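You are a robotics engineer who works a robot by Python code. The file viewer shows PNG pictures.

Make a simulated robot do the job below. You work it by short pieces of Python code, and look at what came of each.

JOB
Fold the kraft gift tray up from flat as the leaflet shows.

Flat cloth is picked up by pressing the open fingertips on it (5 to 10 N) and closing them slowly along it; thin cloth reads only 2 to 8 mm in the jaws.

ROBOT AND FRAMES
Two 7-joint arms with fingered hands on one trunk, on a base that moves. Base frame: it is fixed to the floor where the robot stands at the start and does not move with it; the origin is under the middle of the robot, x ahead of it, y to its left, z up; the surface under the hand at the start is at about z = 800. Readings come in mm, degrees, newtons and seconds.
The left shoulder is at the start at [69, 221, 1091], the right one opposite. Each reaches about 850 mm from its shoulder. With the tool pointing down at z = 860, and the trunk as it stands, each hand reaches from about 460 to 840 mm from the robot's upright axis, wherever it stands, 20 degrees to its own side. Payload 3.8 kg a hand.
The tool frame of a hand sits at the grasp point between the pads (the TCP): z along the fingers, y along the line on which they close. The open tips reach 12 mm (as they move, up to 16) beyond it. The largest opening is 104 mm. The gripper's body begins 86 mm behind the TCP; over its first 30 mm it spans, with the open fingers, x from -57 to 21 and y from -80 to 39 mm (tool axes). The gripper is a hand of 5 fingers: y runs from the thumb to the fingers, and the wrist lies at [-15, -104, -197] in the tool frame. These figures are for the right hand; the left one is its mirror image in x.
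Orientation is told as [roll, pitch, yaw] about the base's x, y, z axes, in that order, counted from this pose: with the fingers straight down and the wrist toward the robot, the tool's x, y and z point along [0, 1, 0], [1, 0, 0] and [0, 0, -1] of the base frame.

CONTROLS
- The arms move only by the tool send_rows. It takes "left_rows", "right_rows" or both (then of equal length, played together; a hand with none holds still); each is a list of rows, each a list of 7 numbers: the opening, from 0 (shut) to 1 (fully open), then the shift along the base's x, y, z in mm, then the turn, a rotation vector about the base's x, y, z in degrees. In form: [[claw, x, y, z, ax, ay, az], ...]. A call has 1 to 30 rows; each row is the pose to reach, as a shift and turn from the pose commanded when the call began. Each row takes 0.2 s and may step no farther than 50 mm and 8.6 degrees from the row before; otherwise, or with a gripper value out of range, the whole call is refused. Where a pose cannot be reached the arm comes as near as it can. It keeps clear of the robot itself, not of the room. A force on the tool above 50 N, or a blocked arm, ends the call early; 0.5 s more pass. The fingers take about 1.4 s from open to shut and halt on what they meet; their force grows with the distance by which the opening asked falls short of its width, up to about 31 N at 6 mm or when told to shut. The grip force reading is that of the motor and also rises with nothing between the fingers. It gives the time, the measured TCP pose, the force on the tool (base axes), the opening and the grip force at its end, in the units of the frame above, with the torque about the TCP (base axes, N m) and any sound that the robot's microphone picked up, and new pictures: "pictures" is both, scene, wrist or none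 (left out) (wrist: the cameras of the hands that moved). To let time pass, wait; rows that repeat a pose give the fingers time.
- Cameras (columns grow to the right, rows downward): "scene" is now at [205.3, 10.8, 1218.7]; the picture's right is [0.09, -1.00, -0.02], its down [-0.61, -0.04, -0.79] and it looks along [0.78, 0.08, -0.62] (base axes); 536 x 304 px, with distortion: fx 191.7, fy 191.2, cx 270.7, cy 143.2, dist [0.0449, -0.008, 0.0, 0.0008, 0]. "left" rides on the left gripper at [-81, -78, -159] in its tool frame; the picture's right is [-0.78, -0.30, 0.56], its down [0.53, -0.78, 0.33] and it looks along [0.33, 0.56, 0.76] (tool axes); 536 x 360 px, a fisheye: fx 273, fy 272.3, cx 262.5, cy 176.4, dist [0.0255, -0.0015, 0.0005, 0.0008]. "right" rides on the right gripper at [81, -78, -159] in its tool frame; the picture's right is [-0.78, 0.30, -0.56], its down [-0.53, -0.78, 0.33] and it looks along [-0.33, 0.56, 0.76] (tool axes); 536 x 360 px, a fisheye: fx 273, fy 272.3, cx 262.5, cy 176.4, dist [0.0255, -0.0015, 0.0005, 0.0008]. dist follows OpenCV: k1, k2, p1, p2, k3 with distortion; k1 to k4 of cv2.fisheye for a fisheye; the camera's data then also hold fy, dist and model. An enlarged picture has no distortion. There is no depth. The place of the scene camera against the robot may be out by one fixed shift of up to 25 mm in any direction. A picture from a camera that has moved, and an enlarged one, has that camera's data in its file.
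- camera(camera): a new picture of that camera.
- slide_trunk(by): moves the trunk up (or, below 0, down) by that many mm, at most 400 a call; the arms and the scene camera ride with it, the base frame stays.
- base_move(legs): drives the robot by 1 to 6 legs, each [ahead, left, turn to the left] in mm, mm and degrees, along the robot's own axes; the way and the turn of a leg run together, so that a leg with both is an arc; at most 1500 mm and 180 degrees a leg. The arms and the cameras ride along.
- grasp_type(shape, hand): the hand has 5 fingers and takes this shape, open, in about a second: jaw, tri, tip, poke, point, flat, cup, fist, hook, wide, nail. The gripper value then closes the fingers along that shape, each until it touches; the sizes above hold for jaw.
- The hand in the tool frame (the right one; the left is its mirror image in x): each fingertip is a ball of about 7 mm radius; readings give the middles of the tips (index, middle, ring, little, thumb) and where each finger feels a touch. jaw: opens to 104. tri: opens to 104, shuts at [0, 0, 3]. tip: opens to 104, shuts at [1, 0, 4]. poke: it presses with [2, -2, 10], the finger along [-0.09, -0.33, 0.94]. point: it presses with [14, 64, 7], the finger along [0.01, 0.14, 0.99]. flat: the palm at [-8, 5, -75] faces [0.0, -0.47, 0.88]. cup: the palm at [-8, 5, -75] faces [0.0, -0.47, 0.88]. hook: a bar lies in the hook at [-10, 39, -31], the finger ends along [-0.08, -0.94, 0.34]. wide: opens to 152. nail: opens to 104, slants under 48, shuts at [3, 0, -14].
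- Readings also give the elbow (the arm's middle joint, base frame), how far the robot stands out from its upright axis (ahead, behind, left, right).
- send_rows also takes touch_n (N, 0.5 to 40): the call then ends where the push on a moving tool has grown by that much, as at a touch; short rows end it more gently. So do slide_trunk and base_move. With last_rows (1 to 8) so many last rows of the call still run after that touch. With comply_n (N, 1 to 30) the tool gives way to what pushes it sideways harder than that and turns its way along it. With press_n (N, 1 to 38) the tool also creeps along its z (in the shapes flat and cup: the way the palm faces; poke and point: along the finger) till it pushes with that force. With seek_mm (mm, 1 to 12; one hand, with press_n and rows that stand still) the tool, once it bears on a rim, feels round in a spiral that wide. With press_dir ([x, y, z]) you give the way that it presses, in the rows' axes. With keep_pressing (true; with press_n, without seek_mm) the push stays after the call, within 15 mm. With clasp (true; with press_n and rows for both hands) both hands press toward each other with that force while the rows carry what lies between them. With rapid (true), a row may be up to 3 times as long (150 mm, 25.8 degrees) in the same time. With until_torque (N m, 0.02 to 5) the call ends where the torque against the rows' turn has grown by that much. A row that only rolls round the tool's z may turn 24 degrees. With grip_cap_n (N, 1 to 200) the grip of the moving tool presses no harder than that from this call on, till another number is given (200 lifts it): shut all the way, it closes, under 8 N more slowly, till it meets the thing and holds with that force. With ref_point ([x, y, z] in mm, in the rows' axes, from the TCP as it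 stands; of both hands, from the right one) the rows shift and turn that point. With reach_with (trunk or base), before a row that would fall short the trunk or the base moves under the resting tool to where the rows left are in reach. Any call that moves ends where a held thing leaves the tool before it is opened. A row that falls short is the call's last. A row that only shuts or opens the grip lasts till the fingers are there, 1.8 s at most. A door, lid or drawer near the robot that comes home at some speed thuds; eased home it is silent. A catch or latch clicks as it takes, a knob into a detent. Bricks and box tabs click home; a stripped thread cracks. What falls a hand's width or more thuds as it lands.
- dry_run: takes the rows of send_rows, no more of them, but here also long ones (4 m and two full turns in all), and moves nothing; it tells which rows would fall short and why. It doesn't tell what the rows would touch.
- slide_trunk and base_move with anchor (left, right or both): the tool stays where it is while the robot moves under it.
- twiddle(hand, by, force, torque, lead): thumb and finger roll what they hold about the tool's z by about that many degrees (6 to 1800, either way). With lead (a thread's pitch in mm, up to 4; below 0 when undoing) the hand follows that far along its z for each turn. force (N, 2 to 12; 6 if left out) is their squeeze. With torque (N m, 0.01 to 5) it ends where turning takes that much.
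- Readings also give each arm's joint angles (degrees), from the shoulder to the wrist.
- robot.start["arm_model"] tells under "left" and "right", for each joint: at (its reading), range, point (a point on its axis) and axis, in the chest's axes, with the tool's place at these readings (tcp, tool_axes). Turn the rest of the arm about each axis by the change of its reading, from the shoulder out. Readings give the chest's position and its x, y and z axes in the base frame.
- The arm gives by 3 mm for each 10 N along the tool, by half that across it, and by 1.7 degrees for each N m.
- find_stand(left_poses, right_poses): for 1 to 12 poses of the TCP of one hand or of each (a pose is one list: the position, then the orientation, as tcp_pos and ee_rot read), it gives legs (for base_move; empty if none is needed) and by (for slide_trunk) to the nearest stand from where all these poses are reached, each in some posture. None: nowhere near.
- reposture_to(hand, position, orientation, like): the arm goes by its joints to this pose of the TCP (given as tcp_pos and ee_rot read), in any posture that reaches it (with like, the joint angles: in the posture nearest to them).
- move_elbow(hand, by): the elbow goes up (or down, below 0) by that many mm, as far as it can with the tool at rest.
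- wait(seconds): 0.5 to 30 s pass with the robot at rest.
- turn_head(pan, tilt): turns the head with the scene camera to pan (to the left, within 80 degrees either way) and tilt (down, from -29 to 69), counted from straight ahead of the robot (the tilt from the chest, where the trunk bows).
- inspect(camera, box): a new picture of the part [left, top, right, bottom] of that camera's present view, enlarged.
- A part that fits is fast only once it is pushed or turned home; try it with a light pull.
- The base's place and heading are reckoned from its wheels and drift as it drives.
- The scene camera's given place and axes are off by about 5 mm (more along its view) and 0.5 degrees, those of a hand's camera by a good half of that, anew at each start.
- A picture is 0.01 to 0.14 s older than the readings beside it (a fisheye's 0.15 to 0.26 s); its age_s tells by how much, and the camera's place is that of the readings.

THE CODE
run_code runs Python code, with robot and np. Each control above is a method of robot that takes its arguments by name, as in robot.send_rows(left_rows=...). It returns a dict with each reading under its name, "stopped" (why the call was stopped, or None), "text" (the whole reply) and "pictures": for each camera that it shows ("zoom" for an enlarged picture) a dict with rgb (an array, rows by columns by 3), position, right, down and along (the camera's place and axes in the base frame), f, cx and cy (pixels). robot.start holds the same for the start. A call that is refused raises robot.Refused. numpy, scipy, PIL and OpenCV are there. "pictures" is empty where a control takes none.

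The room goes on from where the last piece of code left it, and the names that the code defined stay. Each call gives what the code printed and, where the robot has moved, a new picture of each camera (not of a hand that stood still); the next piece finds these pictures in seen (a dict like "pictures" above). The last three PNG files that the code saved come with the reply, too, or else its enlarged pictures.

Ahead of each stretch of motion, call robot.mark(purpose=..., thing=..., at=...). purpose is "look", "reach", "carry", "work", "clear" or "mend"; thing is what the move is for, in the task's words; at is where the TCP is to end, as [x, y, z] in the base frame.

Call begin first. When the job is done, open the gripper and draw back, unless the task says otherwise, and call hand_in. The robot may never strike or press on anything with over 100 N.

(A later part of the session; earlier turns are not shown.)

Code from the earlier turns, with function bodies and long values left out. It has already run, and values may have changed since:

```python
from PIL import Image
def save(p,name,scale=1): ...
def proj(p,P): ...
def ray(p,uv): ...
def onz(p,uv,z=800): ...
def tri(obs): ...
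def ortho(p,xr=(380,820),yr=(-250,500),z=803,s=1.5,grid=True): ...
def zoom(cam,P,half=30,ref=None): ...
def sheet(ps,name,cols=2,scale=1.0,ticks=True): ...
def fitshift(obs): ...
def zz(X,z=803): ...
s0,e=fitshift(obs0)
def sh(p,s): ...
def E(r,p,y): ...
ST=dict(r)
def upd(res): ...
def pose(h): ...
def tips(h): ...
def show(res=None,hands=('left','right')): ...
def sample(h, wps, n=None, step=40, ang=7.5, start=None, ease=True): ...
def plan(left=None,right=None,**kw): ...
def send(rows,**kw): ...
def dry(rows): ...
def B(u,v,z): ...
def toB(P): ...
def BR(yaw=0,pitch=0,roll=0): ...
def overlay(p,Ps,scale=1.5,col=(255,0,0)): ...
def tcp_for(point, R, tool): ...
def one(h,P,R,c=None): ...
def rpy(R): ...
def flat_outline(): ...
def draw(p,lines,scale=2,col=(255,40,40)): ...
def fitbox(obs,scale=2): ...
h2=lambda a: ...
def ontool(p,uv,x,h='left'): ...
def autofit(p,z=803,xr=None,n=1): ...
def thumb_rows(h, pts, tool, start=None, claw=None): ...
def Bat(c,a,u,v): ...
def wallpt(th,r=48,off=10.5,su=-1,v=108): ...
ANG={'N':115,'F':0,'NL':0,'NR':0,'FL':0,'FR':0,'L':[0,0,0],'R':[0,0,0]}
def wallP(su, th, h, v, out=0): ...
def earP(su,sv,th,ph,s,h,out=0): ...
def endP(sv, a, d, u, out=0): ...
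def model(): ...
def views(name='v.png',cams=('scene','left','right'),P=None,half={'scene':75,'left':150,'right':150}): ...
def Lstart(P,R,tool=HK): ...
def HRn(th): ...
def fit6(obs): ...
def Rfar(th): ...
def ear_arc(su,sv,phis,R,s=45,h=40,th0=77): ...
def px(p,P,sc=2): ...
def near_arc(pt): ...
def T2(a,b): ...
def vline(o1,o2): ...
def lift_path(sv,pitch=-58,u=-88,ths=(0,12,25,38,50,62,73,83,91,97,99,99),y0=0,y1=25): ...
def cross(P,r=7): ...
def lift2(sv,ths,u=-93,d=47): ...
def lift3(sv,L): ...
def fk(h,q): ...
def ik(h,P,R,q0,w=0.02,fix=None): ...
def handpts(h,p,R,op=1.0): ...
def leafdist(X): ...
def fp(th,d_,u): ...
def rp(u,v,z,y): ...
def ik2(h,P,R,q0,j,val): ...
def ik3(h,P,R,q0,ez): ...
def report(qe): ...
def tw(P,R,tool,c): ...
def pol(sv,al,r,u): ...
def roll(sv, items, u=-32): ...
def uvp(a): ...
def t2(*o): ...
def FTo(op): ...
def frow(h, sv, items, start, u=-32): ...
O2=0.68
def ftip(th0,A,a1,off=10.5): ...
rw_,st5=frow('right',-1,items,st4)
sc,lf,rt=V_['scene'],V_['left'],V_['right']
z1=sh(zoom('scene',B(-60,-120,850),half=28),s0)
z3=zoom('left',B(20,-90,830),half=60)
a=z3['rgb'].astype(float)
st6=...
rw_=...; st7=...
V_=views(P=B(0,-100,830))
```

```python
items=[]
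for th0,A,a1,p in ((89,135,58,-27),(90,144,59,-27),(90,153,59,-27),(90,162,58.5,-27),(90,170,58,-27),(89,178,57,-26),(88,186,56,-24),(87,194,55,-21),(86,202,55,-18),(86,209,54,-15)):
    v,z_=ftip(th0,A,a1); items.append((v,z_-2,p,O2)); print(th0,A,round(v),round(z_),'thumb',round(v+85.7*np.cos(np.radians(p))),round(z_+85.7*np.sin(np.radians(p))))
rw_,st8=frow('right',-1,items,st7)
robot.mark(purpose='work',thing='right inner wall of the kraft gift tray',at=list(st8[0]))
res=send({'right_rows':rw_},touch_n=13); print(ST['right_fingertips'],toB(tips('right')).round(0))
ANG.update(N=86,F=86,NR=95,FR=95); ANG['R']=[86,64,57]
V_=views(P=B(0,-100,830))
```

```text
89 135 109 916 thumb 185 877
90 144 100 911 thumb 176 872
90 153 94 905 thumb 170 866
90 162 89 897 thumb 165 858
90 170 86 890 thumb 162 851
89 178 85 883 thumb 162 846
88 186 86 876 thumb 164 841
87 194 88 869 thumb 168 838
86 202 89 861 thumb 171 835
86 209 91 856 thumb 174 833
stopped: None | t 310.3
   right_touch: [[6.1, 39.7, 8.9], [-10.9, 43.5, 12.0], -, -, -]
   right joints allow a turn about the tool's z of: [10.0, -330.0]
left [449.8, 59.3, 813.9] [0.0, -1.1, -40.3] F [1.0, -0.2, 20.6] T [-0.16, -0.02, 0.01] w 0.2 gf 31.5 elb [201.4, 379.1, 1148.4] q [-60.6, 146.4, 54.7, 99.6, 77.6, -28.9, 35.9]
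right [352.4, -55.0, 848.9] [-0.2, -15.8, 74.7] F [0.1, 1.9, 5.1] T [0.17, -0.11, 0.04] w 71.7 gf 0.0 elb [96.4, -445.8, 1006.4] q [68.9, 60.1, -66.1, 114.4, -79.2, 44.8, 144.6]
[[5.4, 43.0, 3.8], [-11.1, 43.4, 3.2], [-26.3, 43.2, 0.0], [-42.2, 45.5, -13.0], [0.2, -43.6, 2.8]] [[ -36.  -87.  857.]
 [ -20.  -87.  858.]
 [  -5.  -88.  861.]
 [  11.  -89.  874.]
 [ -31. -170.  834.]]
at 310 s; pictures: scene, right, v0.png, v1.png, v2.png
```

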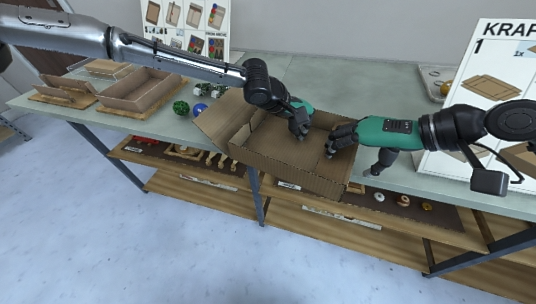

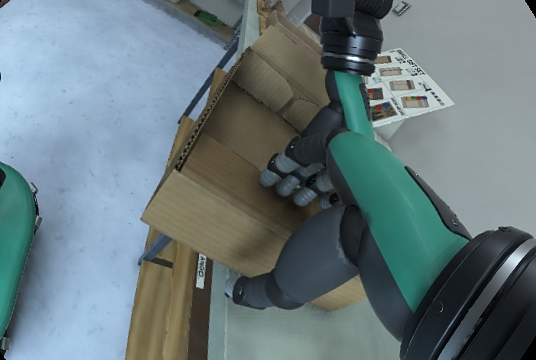

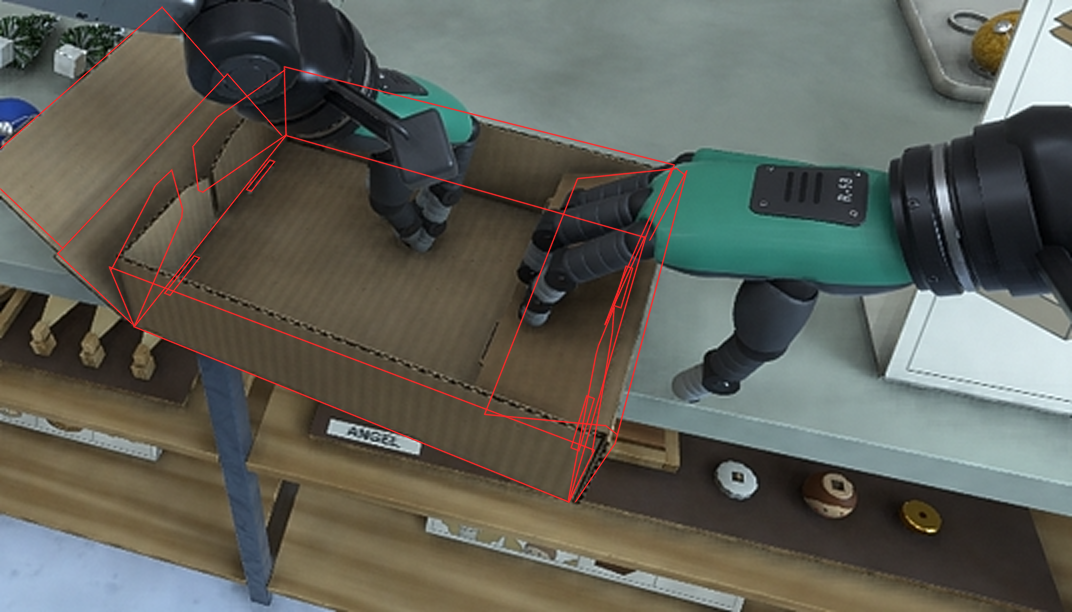

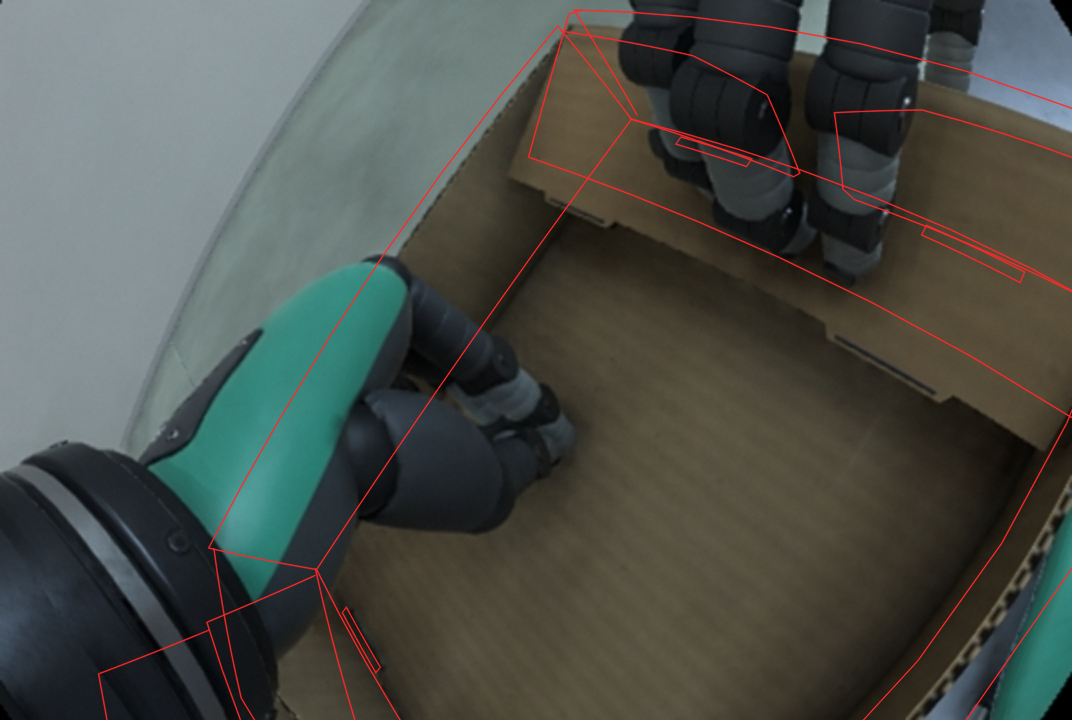

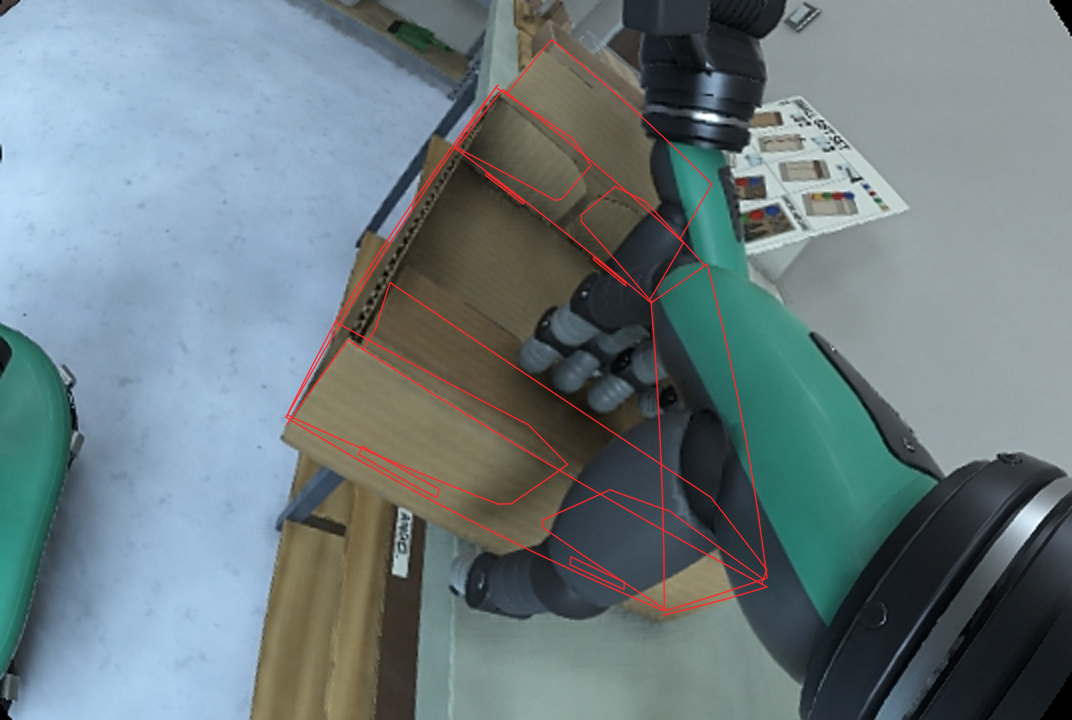

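```python
items=[]
for th0,A,a1,p in ((89,214,52,-11),(89,221,51,-6),(89,228,50,-2)):
    v,z_=ftip(th0,A,a1); items.append((v,z_-2,p,O2)); print(th0,A,round(v,1),round(z_,1),'tcp v',round(v+42.4*np.cos(np.radians(p)),1))
for op,z_ in ((0.52,837),(0.36,831),(0.2,827),(0.04,825),(0,824),(0,824)):
    items.append((136-(7+52*op),z_,0,op))
rw_,st9=frow('right',-1,items,st8)
d=robot.dry_run(right_rows=rw_); print(d['text'])
if 'every row is in reach' in d['text']:
    robot.mark(purpose='work',thing='right inner wall of the kraft gift tray',at=list(st9[0]))
    res=send({'right_rows':rw_},grip_cap_n=18); print(res['text']); print(ST['right_fingertips'],toB(tips('right')).round(0))
    ANG.update(N=90,F=90,NR=90,FR=90); ANG['R']=[90,90,90]
    V_=views(P=B(0,-100,830))
```

```text
89 214 90.6 852.5 tcp v 132.2
89 221 93.5 847.6 tcp v 135.6
89 228 96.8 843.1 tcp v 139.2
every row is in reach
right fingertips at the last pose, as now bent (base frame): [[357.0, -18.0, 824.0], [373.0, -22.0, 824.0], [389.0, -27.0, 828.0], [404.0, -29.0, 841.0], [340.0, -103.0, 825.0]]
stopped: None | t 312.6
   right_touch: [-, -, [-28.2, 33.2, 4.2], [-41.6, 21.5, -9.3], -]
   right joints allow a turn about the tool's z of: [10.0, -340.0]
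left [449.9, 59.2, 813.8] [0.0, -1.0, -40.3] F [-0.2, -0.3, 19.2] T [-0.12, -0.07, 0.01] w 0.2 gf 31.0 elb [201.6, 376.2, 1151.8] q [-60.5, 146.4, 54.7, 99.6, 77.7, -29.0, 35.8]
right [351.0, -59.2, 829.4] [-0.5, -0.4, 75.2] F [0.5, 1.7, 4.9] T [0.04, -0.22, 0.11] w 46.1 gf 0.2 elb [133.1, -419.3, 1013.3] q [76.4, 52.7, -71.6, 112.1, -91.9, 58.2, 157.7]
time: 312.6
left_tcp_pos: [449.9, 59.2, 813.8]
left_ee_rot: [0.0, -1.0, -40.3]
left_force: [-0.2, -0.3, 19.2]
left_still pressing with: 20
left_wrist_torque: [-0.12, -0.07, 0.01]
left_grip_width: 0.2
left_finger_force: 31.0
left_shape: jaw
left_fingertips: [[-7.9, 2.5, 3.8], [7.9, 0.8, 2.9], [27.0, 4.2, 0.3], [42.8, 5.0, -12.4], [0.0, 2.3, 0.4]]
left_joint angles: [-60.5, 146.4, 54.7, 99.6, 77.7, -29.0, 35.8]
left_elbow: [201.6, 376.2, 1151.8]
right_tcp_pos: [351.0, -59.2, 829.4]
right_ee_rot: [-0.5, -0.4, 75.2]
right_force: [0.5, 1.7, 4.9]
right_wrist_torque: [0.04, -0.22, 0.11]
right_grip_width: 46.1
right_finger_force: 0.2
right_shape: jaw
right_fingertips: [[6.7, 40.6, 3.7], [-11.1, 43.4, 3.2], [-27.9, 37.3, 0.2], [-41.8, 24.9, -11.4], [1.3, -15.3, 3.2]]
right_touch: [-, -, [-28.2, 33.2, 4.2], [-41.6, 21.5, -9.3], -]
right_joint angles: [76.4, 52.7, -71.6, 112.1, -91.9, 58.2, 157.7]
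right_elbow: [133.1, -419.3, 1013.3]
right joints allow a turn about the tool's z of: [10.0, -340.0]
trunk travel left (down, up): [-175.0, 281.0]
robot x, y, heading: [-115.3, 12.7, -0.0]
stands out: [625.0, 358.0, 441.0, 509.0]
chest position: [-90.3, 14.8, 1098.6]
chest axes: [[0.9788, -0.0013, -0.2046], [0.0013, 1.0, 0.0], [0.2046, -0.0002, 0.9788]]
head pan, tilt: [11.9, 36.0]
[[6.7, 40.6, 3.7], [-11.1, 43.4, 3.2], [-27.9, 37.3, 0.2], [-41.8, 24.9, -11.4], [1.3, -15.3, 3.2]] [[ -38.  -93.  826.]
 [ -20.  -90.  827.]
 [  -4.  -96.  830.]
 [  10. -109.  841.]
 [ -33. -149.  826.]]
at 315 s; pictures: scene, right, v0.png, v1.png, v2.png
```

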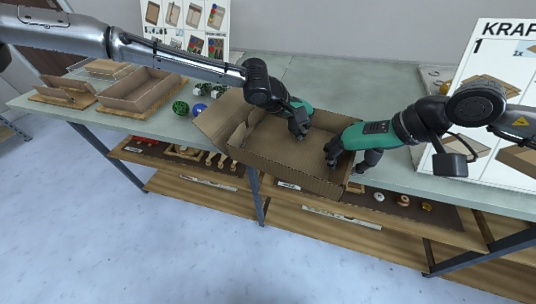

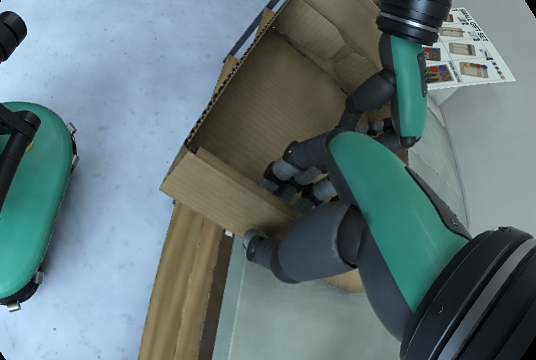

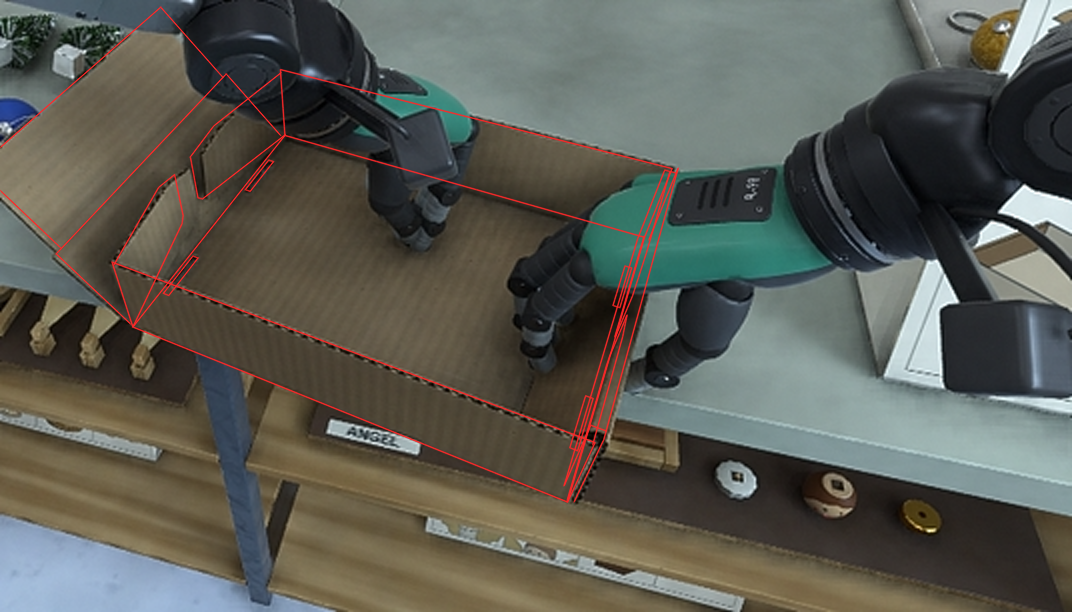

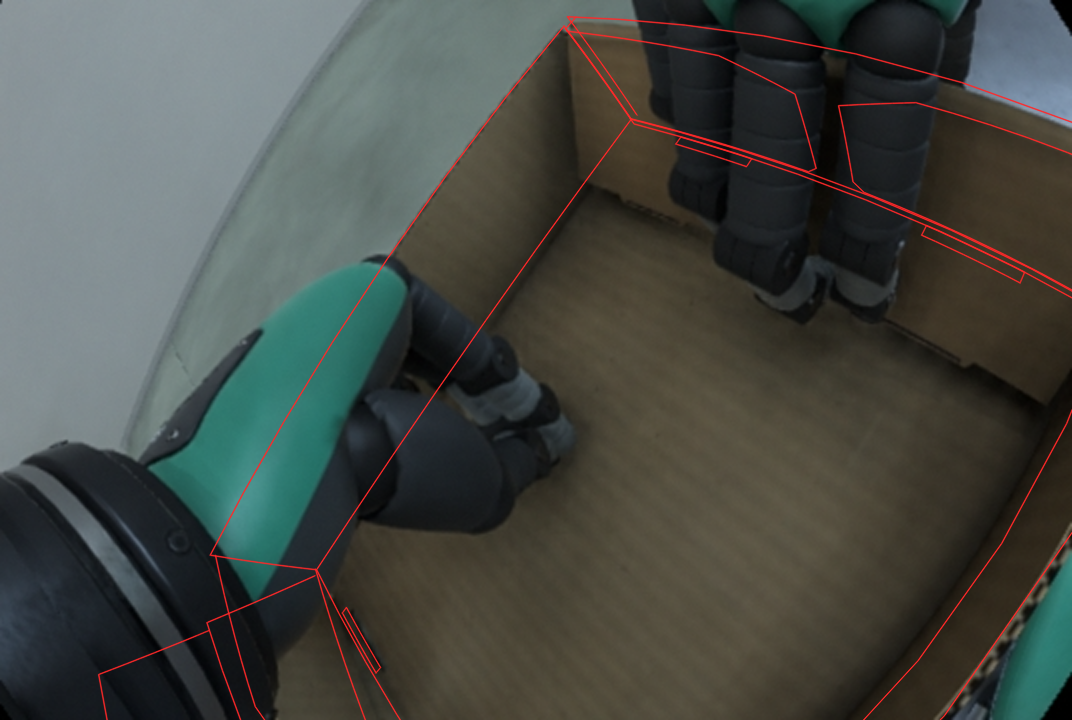

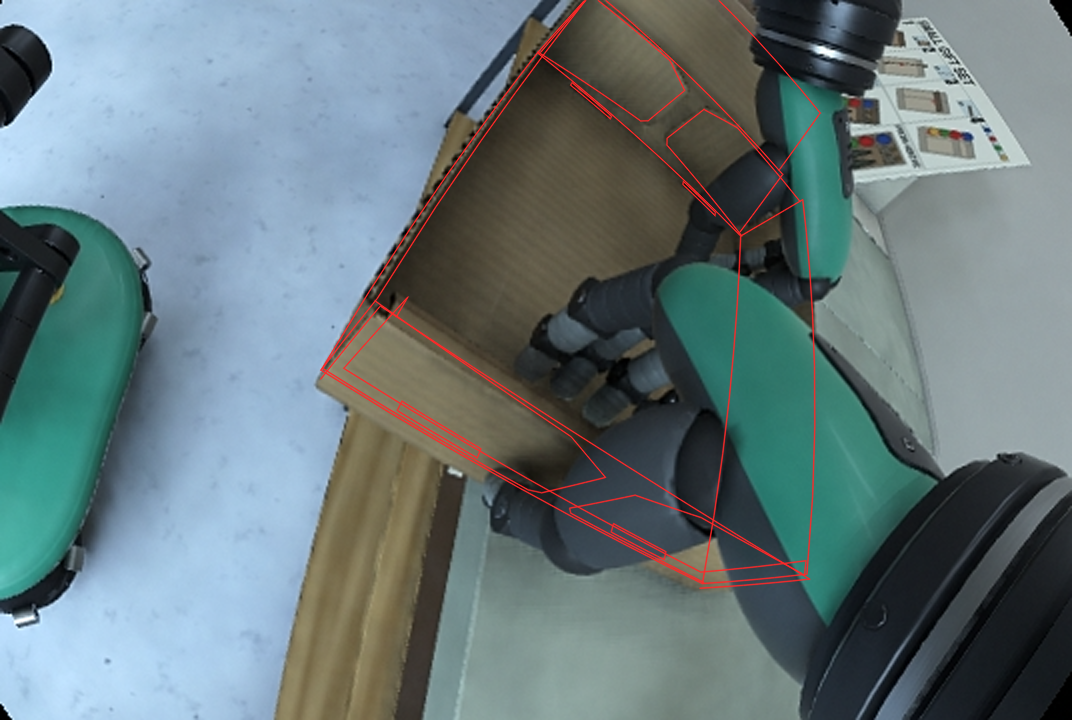

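```python
res=upd(robot.wait(seconds=0.5)); show(res); print(ST['right_fingertips'],toB(tips('right')).round(0))
z3=zoom('left',B(0,-110,820),half=80); a=z3['rgb'].astype(float); Image.fromarray((255*(a/255)**0.6).astype('uint8')).resize((1072,1072)).save('v1.png')
z1=sh(zoom('scene',B(-50,-120,840),half=28),s0); a=z1['rgb'].astype(float); Image.fromarray((255*(a/255)**0.7).astype('uint8')).resize((a.shape[1]*2,a.shape[0]*2)).save('v0.png')
```

```text
stopped: None | t 317.7
   right_touch: [[6.2, 23.8, 5.6], [-11.1, 24.1, 4.8], [-28.4, 24.0, 2.5], -, [0.4, -1.0, 2.4]]
left [451.2, 59.5, 815.2] [0.2, -0.9, -40.2] F [1.6, 3.1, 19.7] T [-0.17, -0.03, 0.0] w 0.2 gf 30.6 elb [201.6, 376.6, 1150.2] q [-60.5, 146.3, 54.7, 99.5, 77.8, -29.1, 35.7]
right [350.7, -63.2, 828.0] [-0.1, 0.3, 74.8] F [-3.0, -7.0, 0.8] T [0.01, -0.05, 0.0] w 27.5 gf 18.2 elb [132.1, -423.3, 1012.1] q [76.4, 53.0, -71.8, 112.1, -92.0, 58.6, 158.1]
[[5.2, 29.1, 4.0], [-11.2, 31.1, 3.2], [-28.0, 29.4, 0.4], [-42.0, 31.0, -12.4], [0.3, -5.9, 2.2]] [[ -36. -109.  824.]
 [ -19. -107.  825.]
 [  -3. -108.  827.]
 [  11. -107.  840.]
 [ -31. -144.  826.]]
at 320 s; pictures: scene, right, v1.png, v0.png
```

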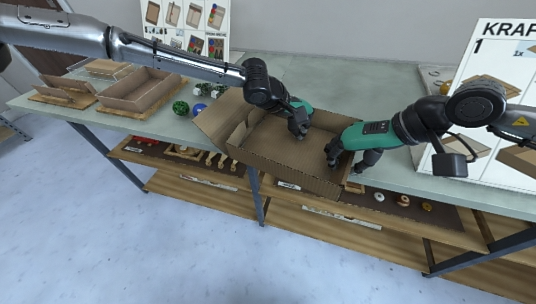

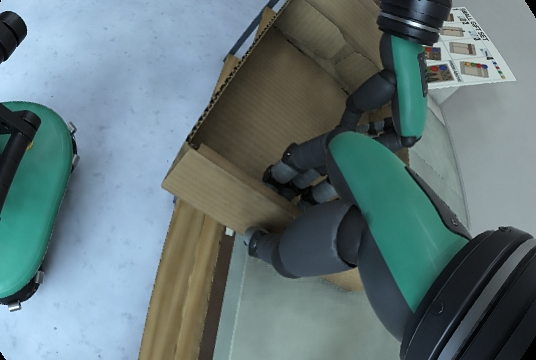

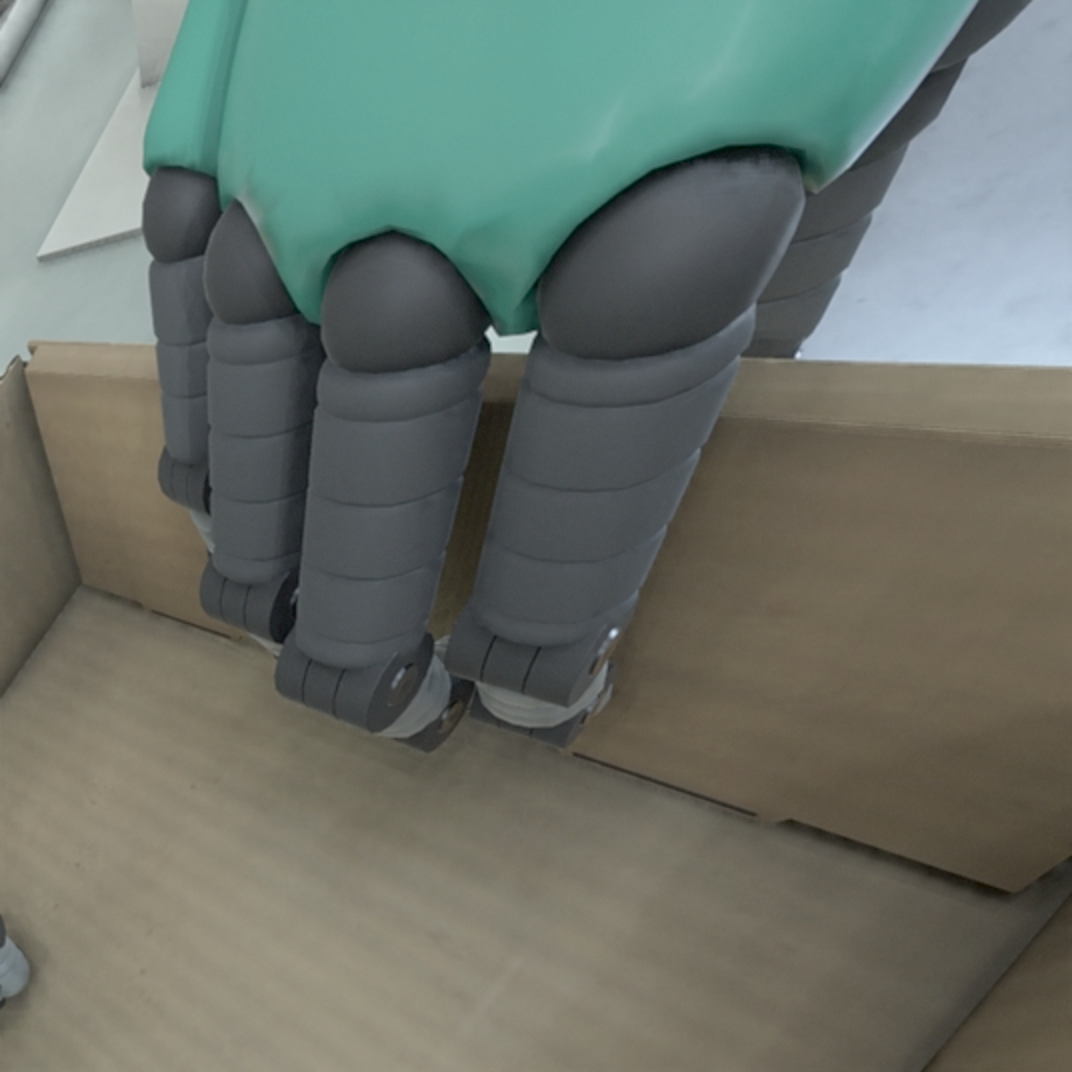

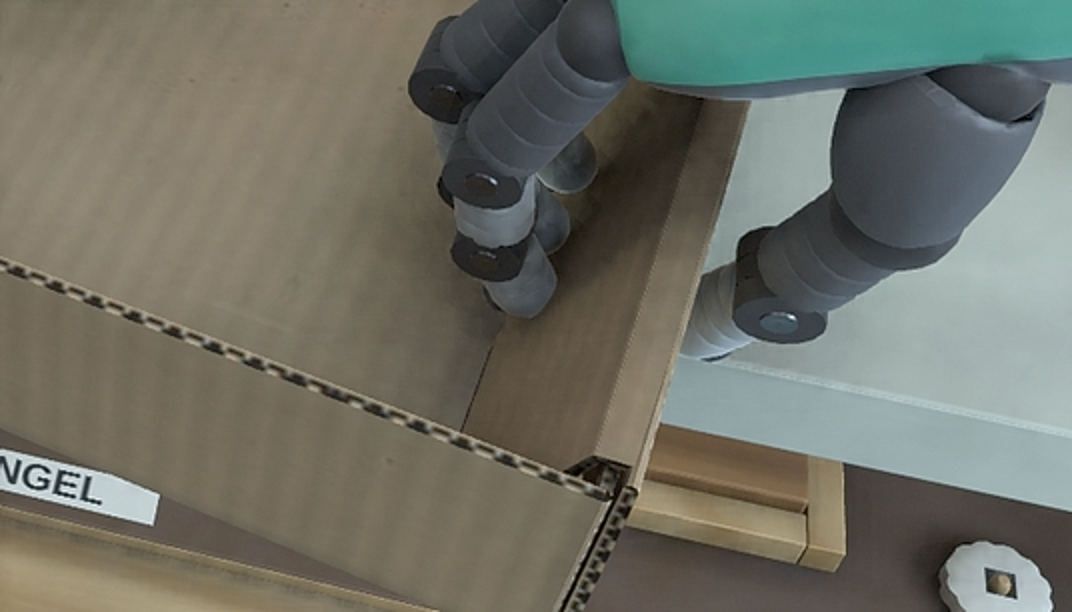

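```python
ANG['R']=[90,62,103]
V_=views(P=B(0,-60,830))
```

```text
at 324 s; pictures: v0.png, v1.png, v2.png
```

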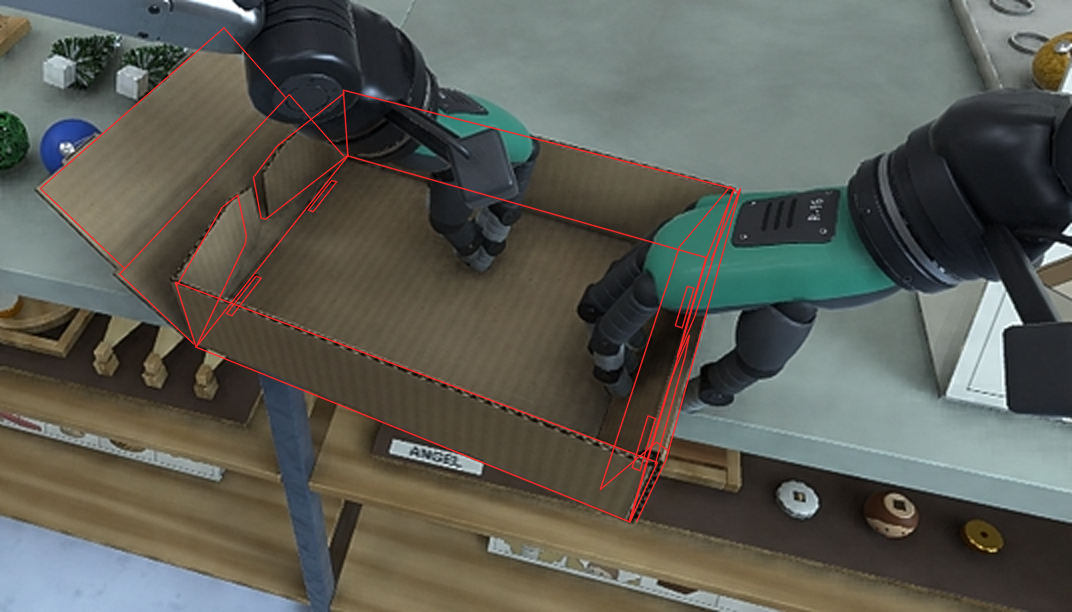

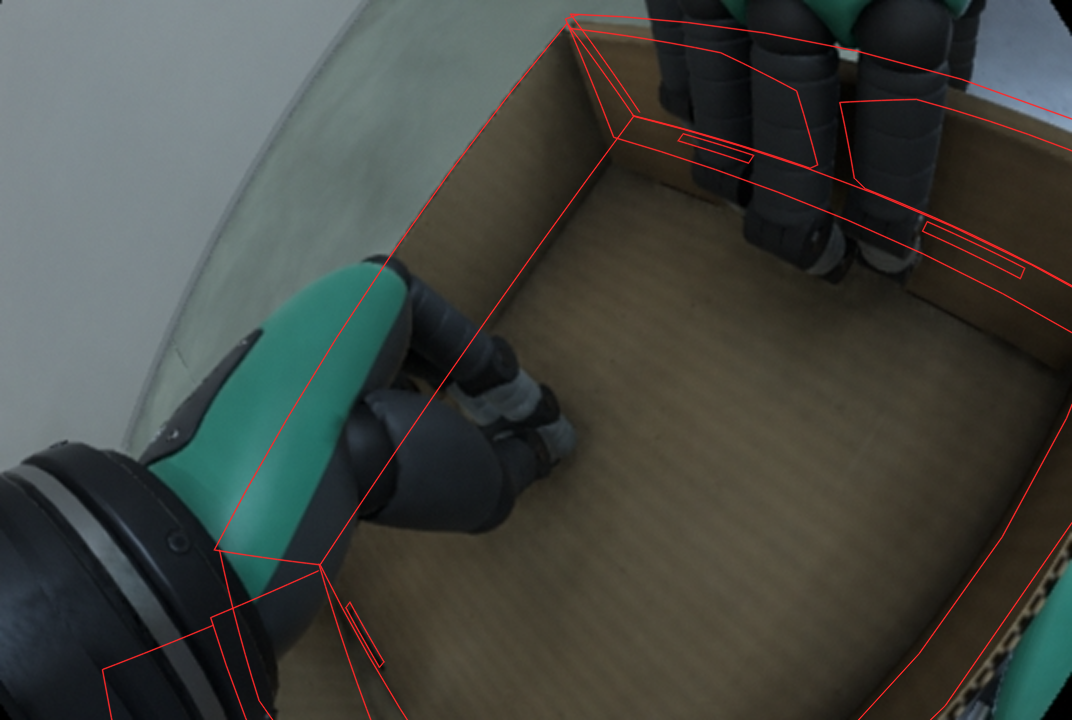

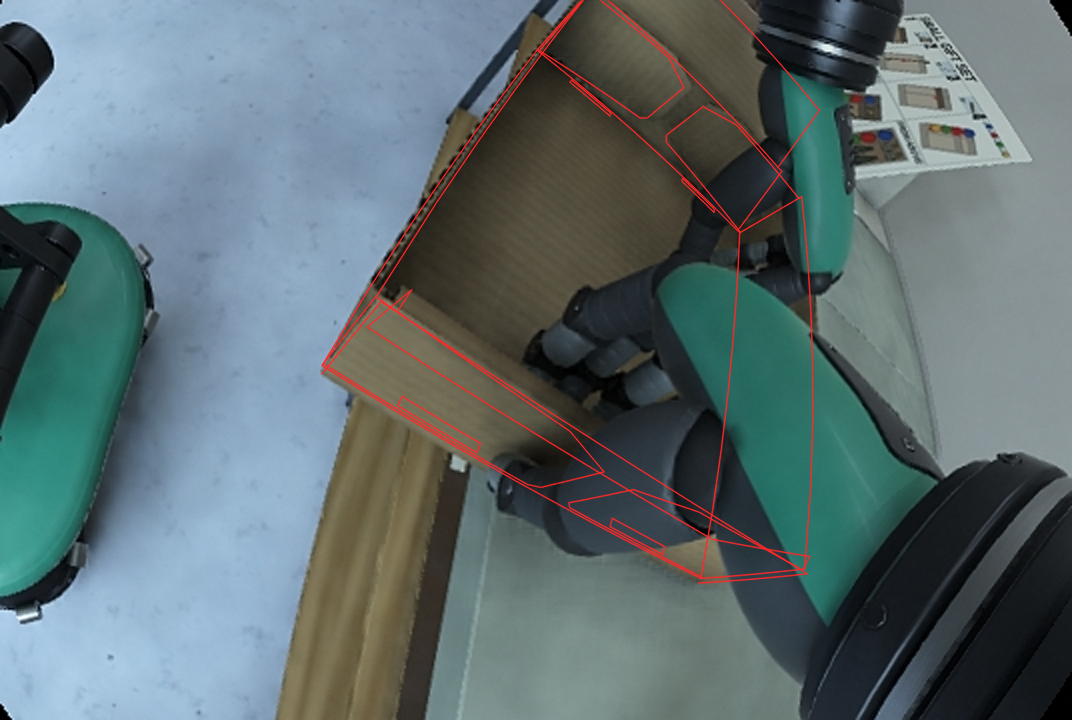

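```python
def brow(op,du,dv,dz,rot=(0,0,0)): 
    d=B(du,dv,0)-B(0,0,0); return [op,d[0],d[1],dz,*rot]
robot.mark(purpose='work',thing='right inner wall of the kraft gift tray',at=list(B(-32,-139,832)))
res=send({'right_rows':[brow(0,0,-1,1.5),brow(0,0,-2,3),brow(0,0,-3,4),brow(0,0,-3,4),brow(0,0,-3,4),brow(0,0,-3,4)]},grip_cap_n=31)
print(ST['right_fingertips'],toB(tips('right')).round(0))
def bright(p,name,g=0.65,k=2):
    a=p['rgb'].astype(float); Image.fromarray((255*(a/255)**g).astype('uint8')).resize((int(a.shape[1]*k),int(a.shape[0]*k)),Image.BICUBIC).save(name)
bright(zoom('left',B(0,-110,820),half=90),'v1.png'); bright(zoom('scene',B(-50,-120,840),half=28),'v0.png')
```

```text
stopped: None | t 325.6
   right_touch: [[6.4, 22.4, 4.1], [-10.9, 22.1, 3.5], [-27.1, 20.9, 1.0], -, [-0.1, 1.9, 1.7]]
   right joints allow a turn about the tool's z of: [10.0, -340.0]
left [451.3, 59.5, 815.1] [0.2, -0.9, -40.2] F [0.9, 4.2, 20.1] T [-0.1, -0.05, 0.02] w 0.2 gf 31.2 elb [201.6, 376.6, 1150.2] q [-60.5, 146.3, 54.7, 99.6, 77.8, -29.1, 35.7]
right [350.1, -65.0, 827.5] [0.1, 0.2, 75.0] F [-3.5, -4.8, -6.1] T [-0.04, 0.01, 0.05] w 20.5 gf 31.1 elb [131.5, -425.3, 1014.2] q [76.4, 53.4, -71.6, 112.1, -91.4, 58.9, 157.6]
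[[6.0, 25.9, 3.0], [-10.9, 27.3, 2.1], [-26.7, 26.5, -1.5], [-41.8, 27.9, -11.8], [-0.2, -3.2, 2.5]] [[ -37. -114.  824.]
 [ -20. -112.  825.]
 [  -4. -113.  829.]
 [  11. -112.  839.]
 [ -31. -143.  825.]]
at 328 s; pictures: scene, right, v1.png, v0.png
```

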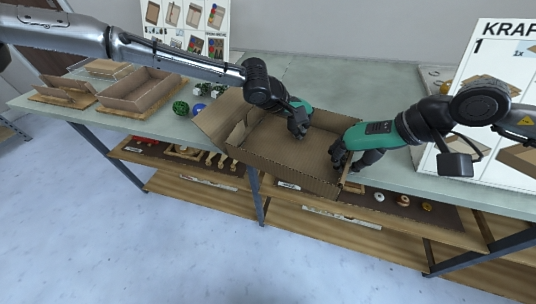

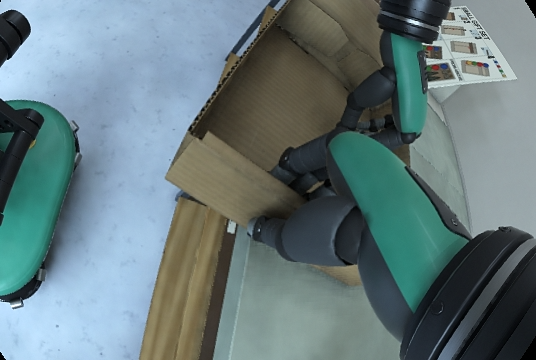

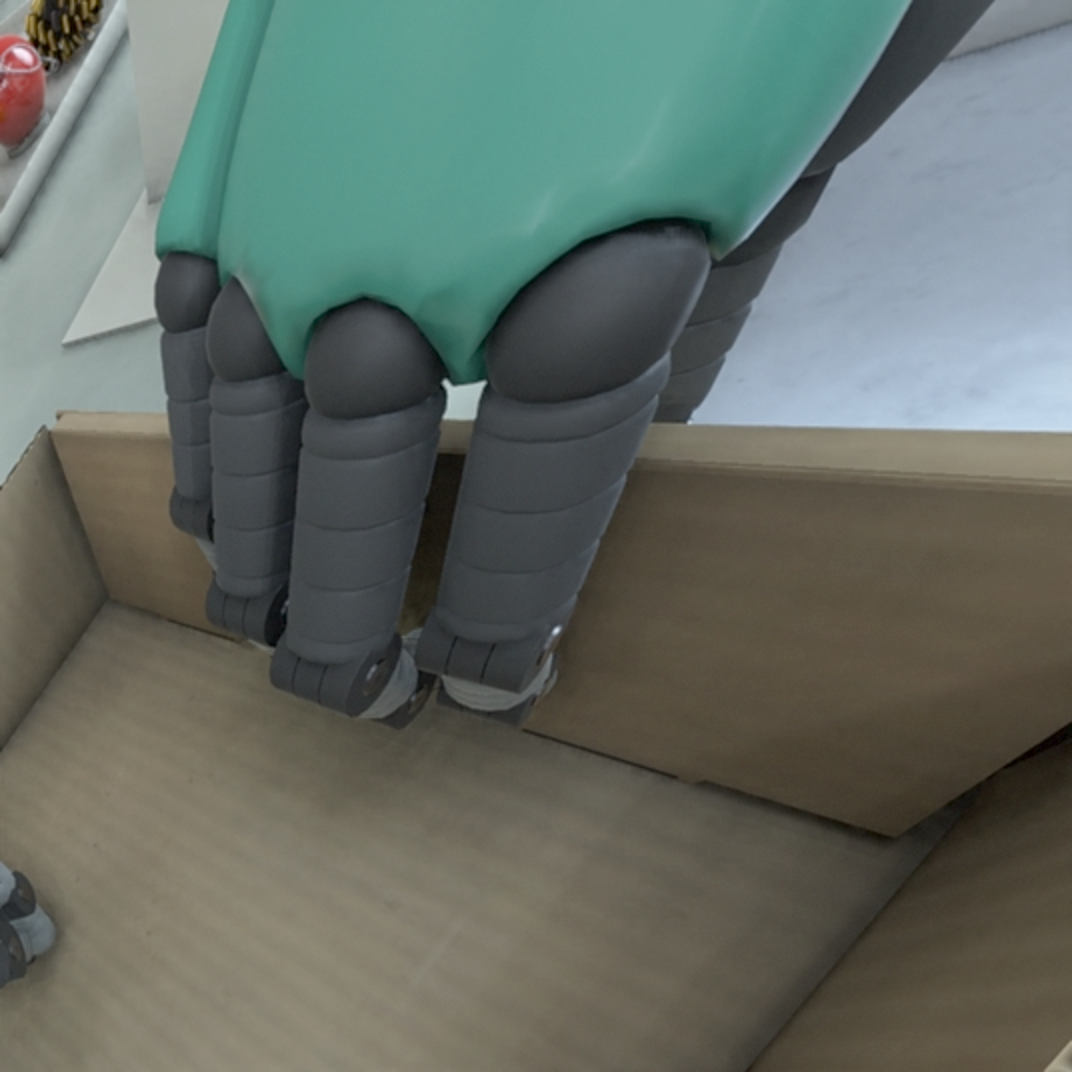

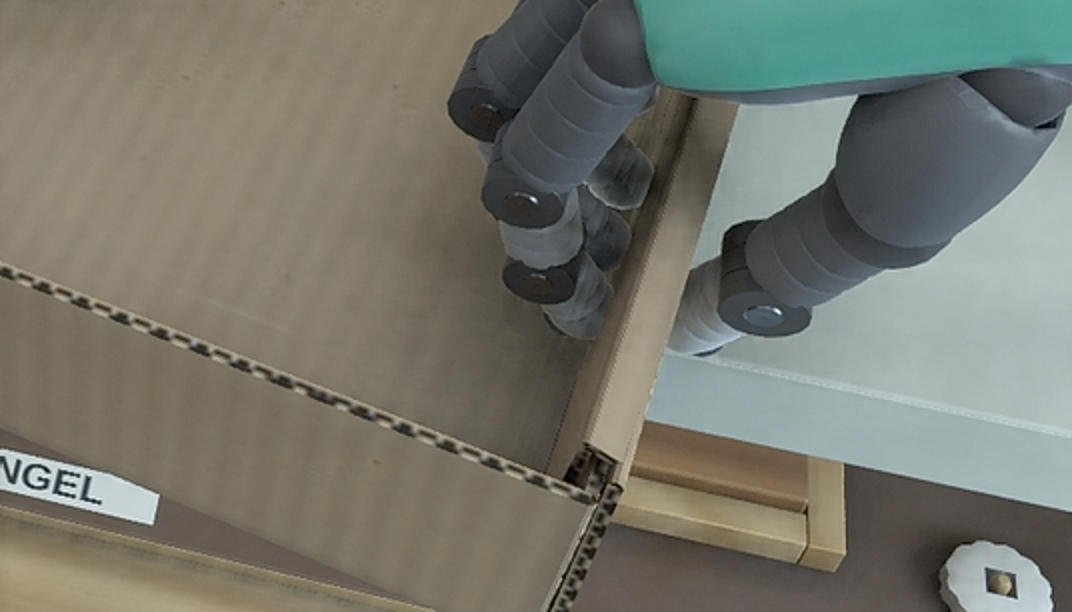

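```python
robot.mark(purpose='work',thing='right inner wall of the kraft gift tray',at=list(B(-32,-148,830)))
res=send({'right_rows':[brow(0,0,-3,0),brow(0,0,-6,-0.5),brow(0,0,-9,-1),brow(0,0,-11,-1.5),brow(0,0,-11,-1.5)]})
print(ST['right_fingertips'],toB(tips('right')).round(0))
bright(zoom('left',B(0,-110,820),half=90),'v1.png'); bright(zoom('scene',B(-50,-120,840),half=28),'v0.png')
```

```text
stopped: None | t 330.0
   right_touch: [[7.3, 17.9, 3.3], [-11.2, 18.0, 2.5], [-27.6, 18.5, -0.5], [-43.2, 17.8, -12.5], [0.0, 9.5, 2.1]]
   right joints allow a turn about the tool's z of: [10.0, -340.0]
left [449.3, 59.6, 814.2] [0.0, -1.0, -40.3] F [-0.2, -0.4, 20.8] T [-0.15, -0.05, 0.03] w 0.2 gf 30.9 elb [200.0, 375.6, 1152.0] q [-60.5, 146.4, 54.8, 99.6, 77.8, -29.0, 35.8]
right [348.6, -72.3, 828.8] [-0.1, 0.0, 75.2] F [2.5, 6.8, -2.9] T [-0.01, 0.0, 0.12] w 9.9 gf 30.9 elb [124.8, -429.8, 1014.1] q [75.8, 55.1, -71.1, 113.0, -90.5, 58.4, 156.1]
[[7.4, 22.4, 3.2], [-10.7, 23.3, 1.4], [-26.9, 21.8, -0.5], [-43.1, 21.2, -12.2], [-0.2, 3.6, 1.7]] [[ -38. -125.  826.]
 [ -20. -124.  827.]
 [  -3. -125.  829.]
 [  13. -126.  841.]
 [ -30. -143.  827.]]
at 332 s; pictures: scene, right, v1.png, v0.png
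```

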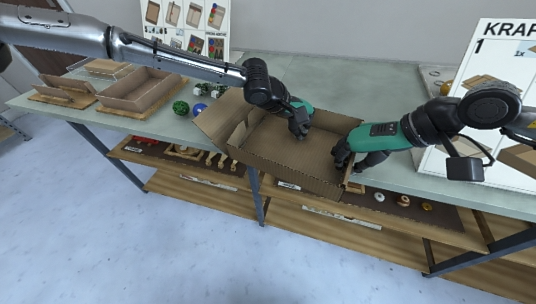

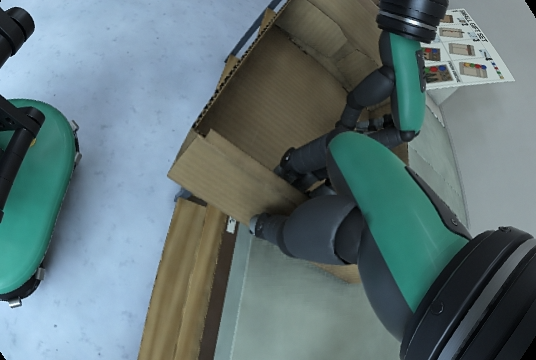

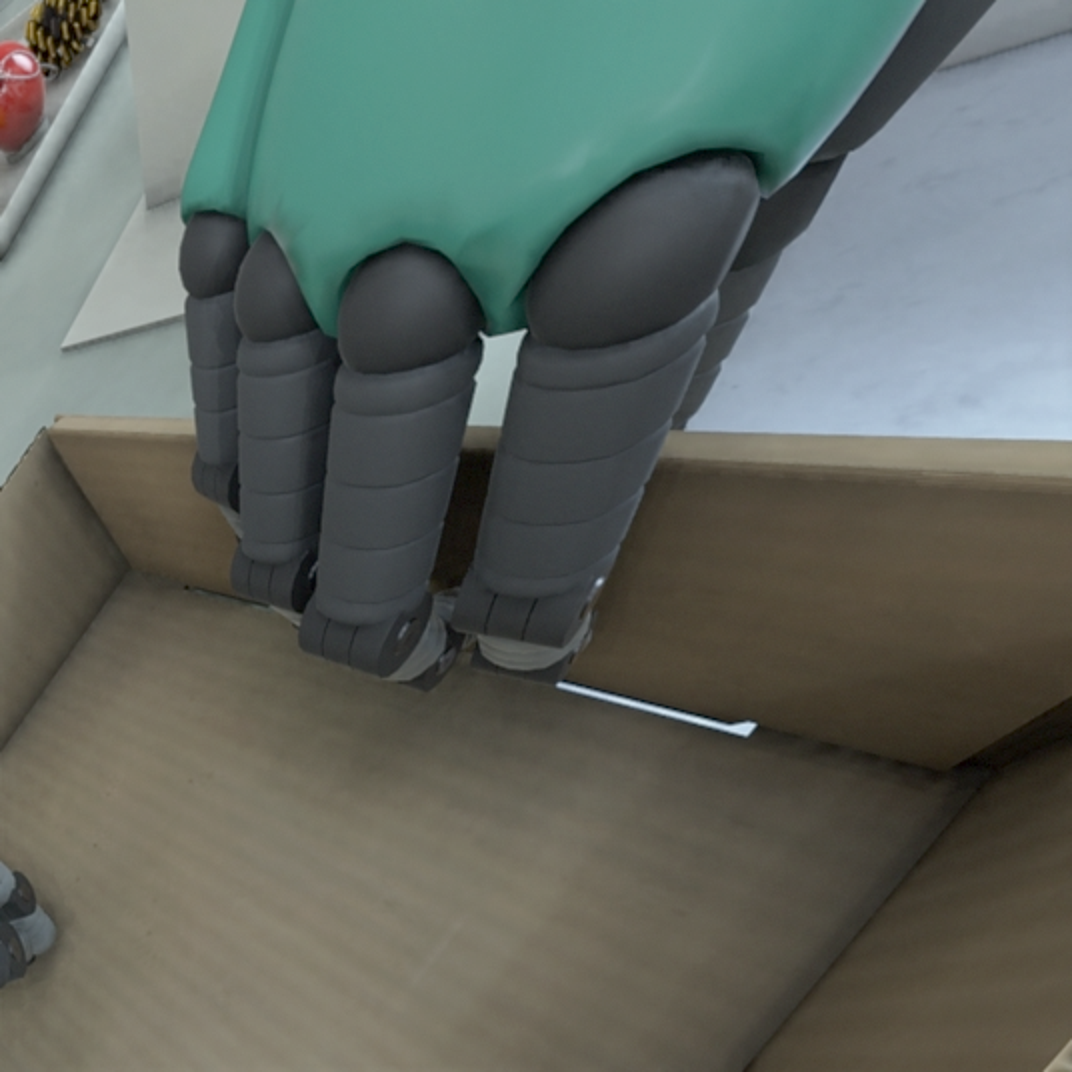

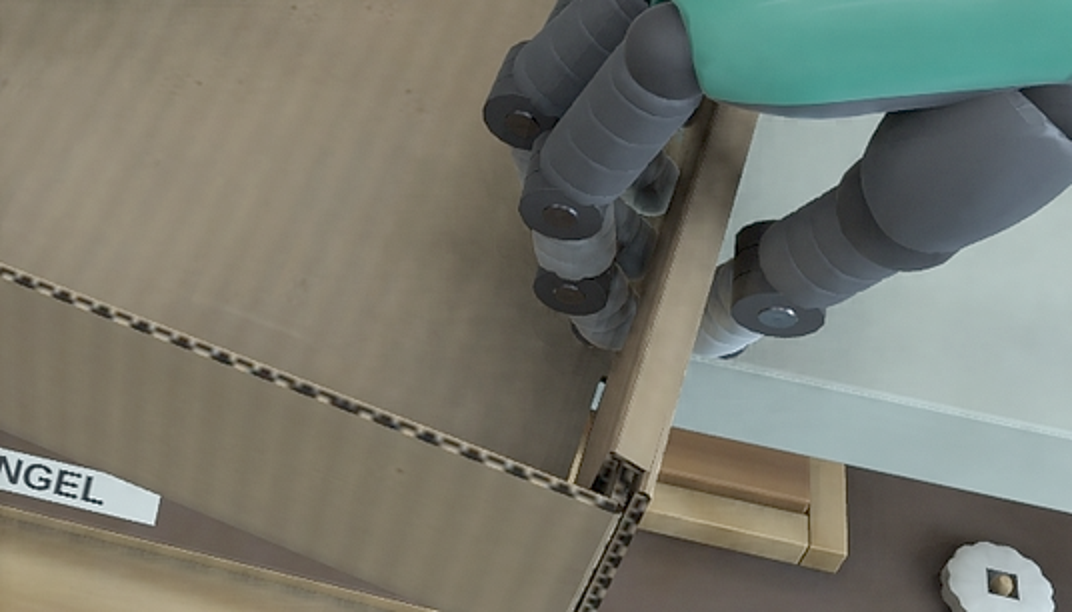

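```python
robot.mark(purpose='work',thing='right inner wall of the kraft gift tray',at=list(B(-32,-146,825)))
res=send({'right_rows':[brow(0,0,0.5,-1),brow(0,0,1,-2.5),brow(0,0,1.5,-4),brow(0,0,2,-5),brow(0,0,2,-5),brow(0,0,2,-5)]},grip_cap_n=8)
print(ST['right_fingertips'],toB(tips('right')).round(0)); print([k for k in res if 'sound' in k or 'heard' in k])
bright(zoom('left',B(0,-110,820),half=90),'v1.png'); bright(zoom('scene',B(-50,-120,840),half=28),'v0.png')
```

```text
stopped: None | t 334.9
   right_touch: [[6.0, 17.3, 3.9], -, [-27.6, 16.4, 0.4], [-43.4, 17.1, -11.9], [0.0, 7.2, 2.8]]
   right joints allow a turn about the tool's z of: [10.0, -340.0]
left [449.2, 59.7, 814.3] [0.1, -1.0, -40.2] F [1.5, 0.9, 18.8] T [-0.14, -0.02, 0.05] w 0.2 gf 31.1 elb [198.7, 378.3, 1151.7] q [-60.6, 146.4, 54.7, 99.5, 77.7, -29.0, 35.8]
right [348.3, -72.1, 828.6] [-0.1, -0.3, 75.2] F [-1.2, 2.0, 6.3] T [0.01, -0.01, 0.07] w 9.6 gf 7.7 elb [124.5, -427.0, 1013.3] q [75.6, 55.0, -71.1, 112.7, -90.5, 58.1, 155.9]
[[5.7, 22.1, 4.0], [-10.8, 24.2, 3.3], [-26.6, 22.3, -0.1], [-43.1, 23.0, -12.1], [-0.1, 3.1, 1.8]] [[ -36. -125.  825.]
 [ -20. -123.  825.]
 [  -4. -124.  829.]
 [  12. -124.  841.]
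 [ -31. -144.  827.]]
[]
at 337 s; pictures: scene, v1.png, v0.png
```

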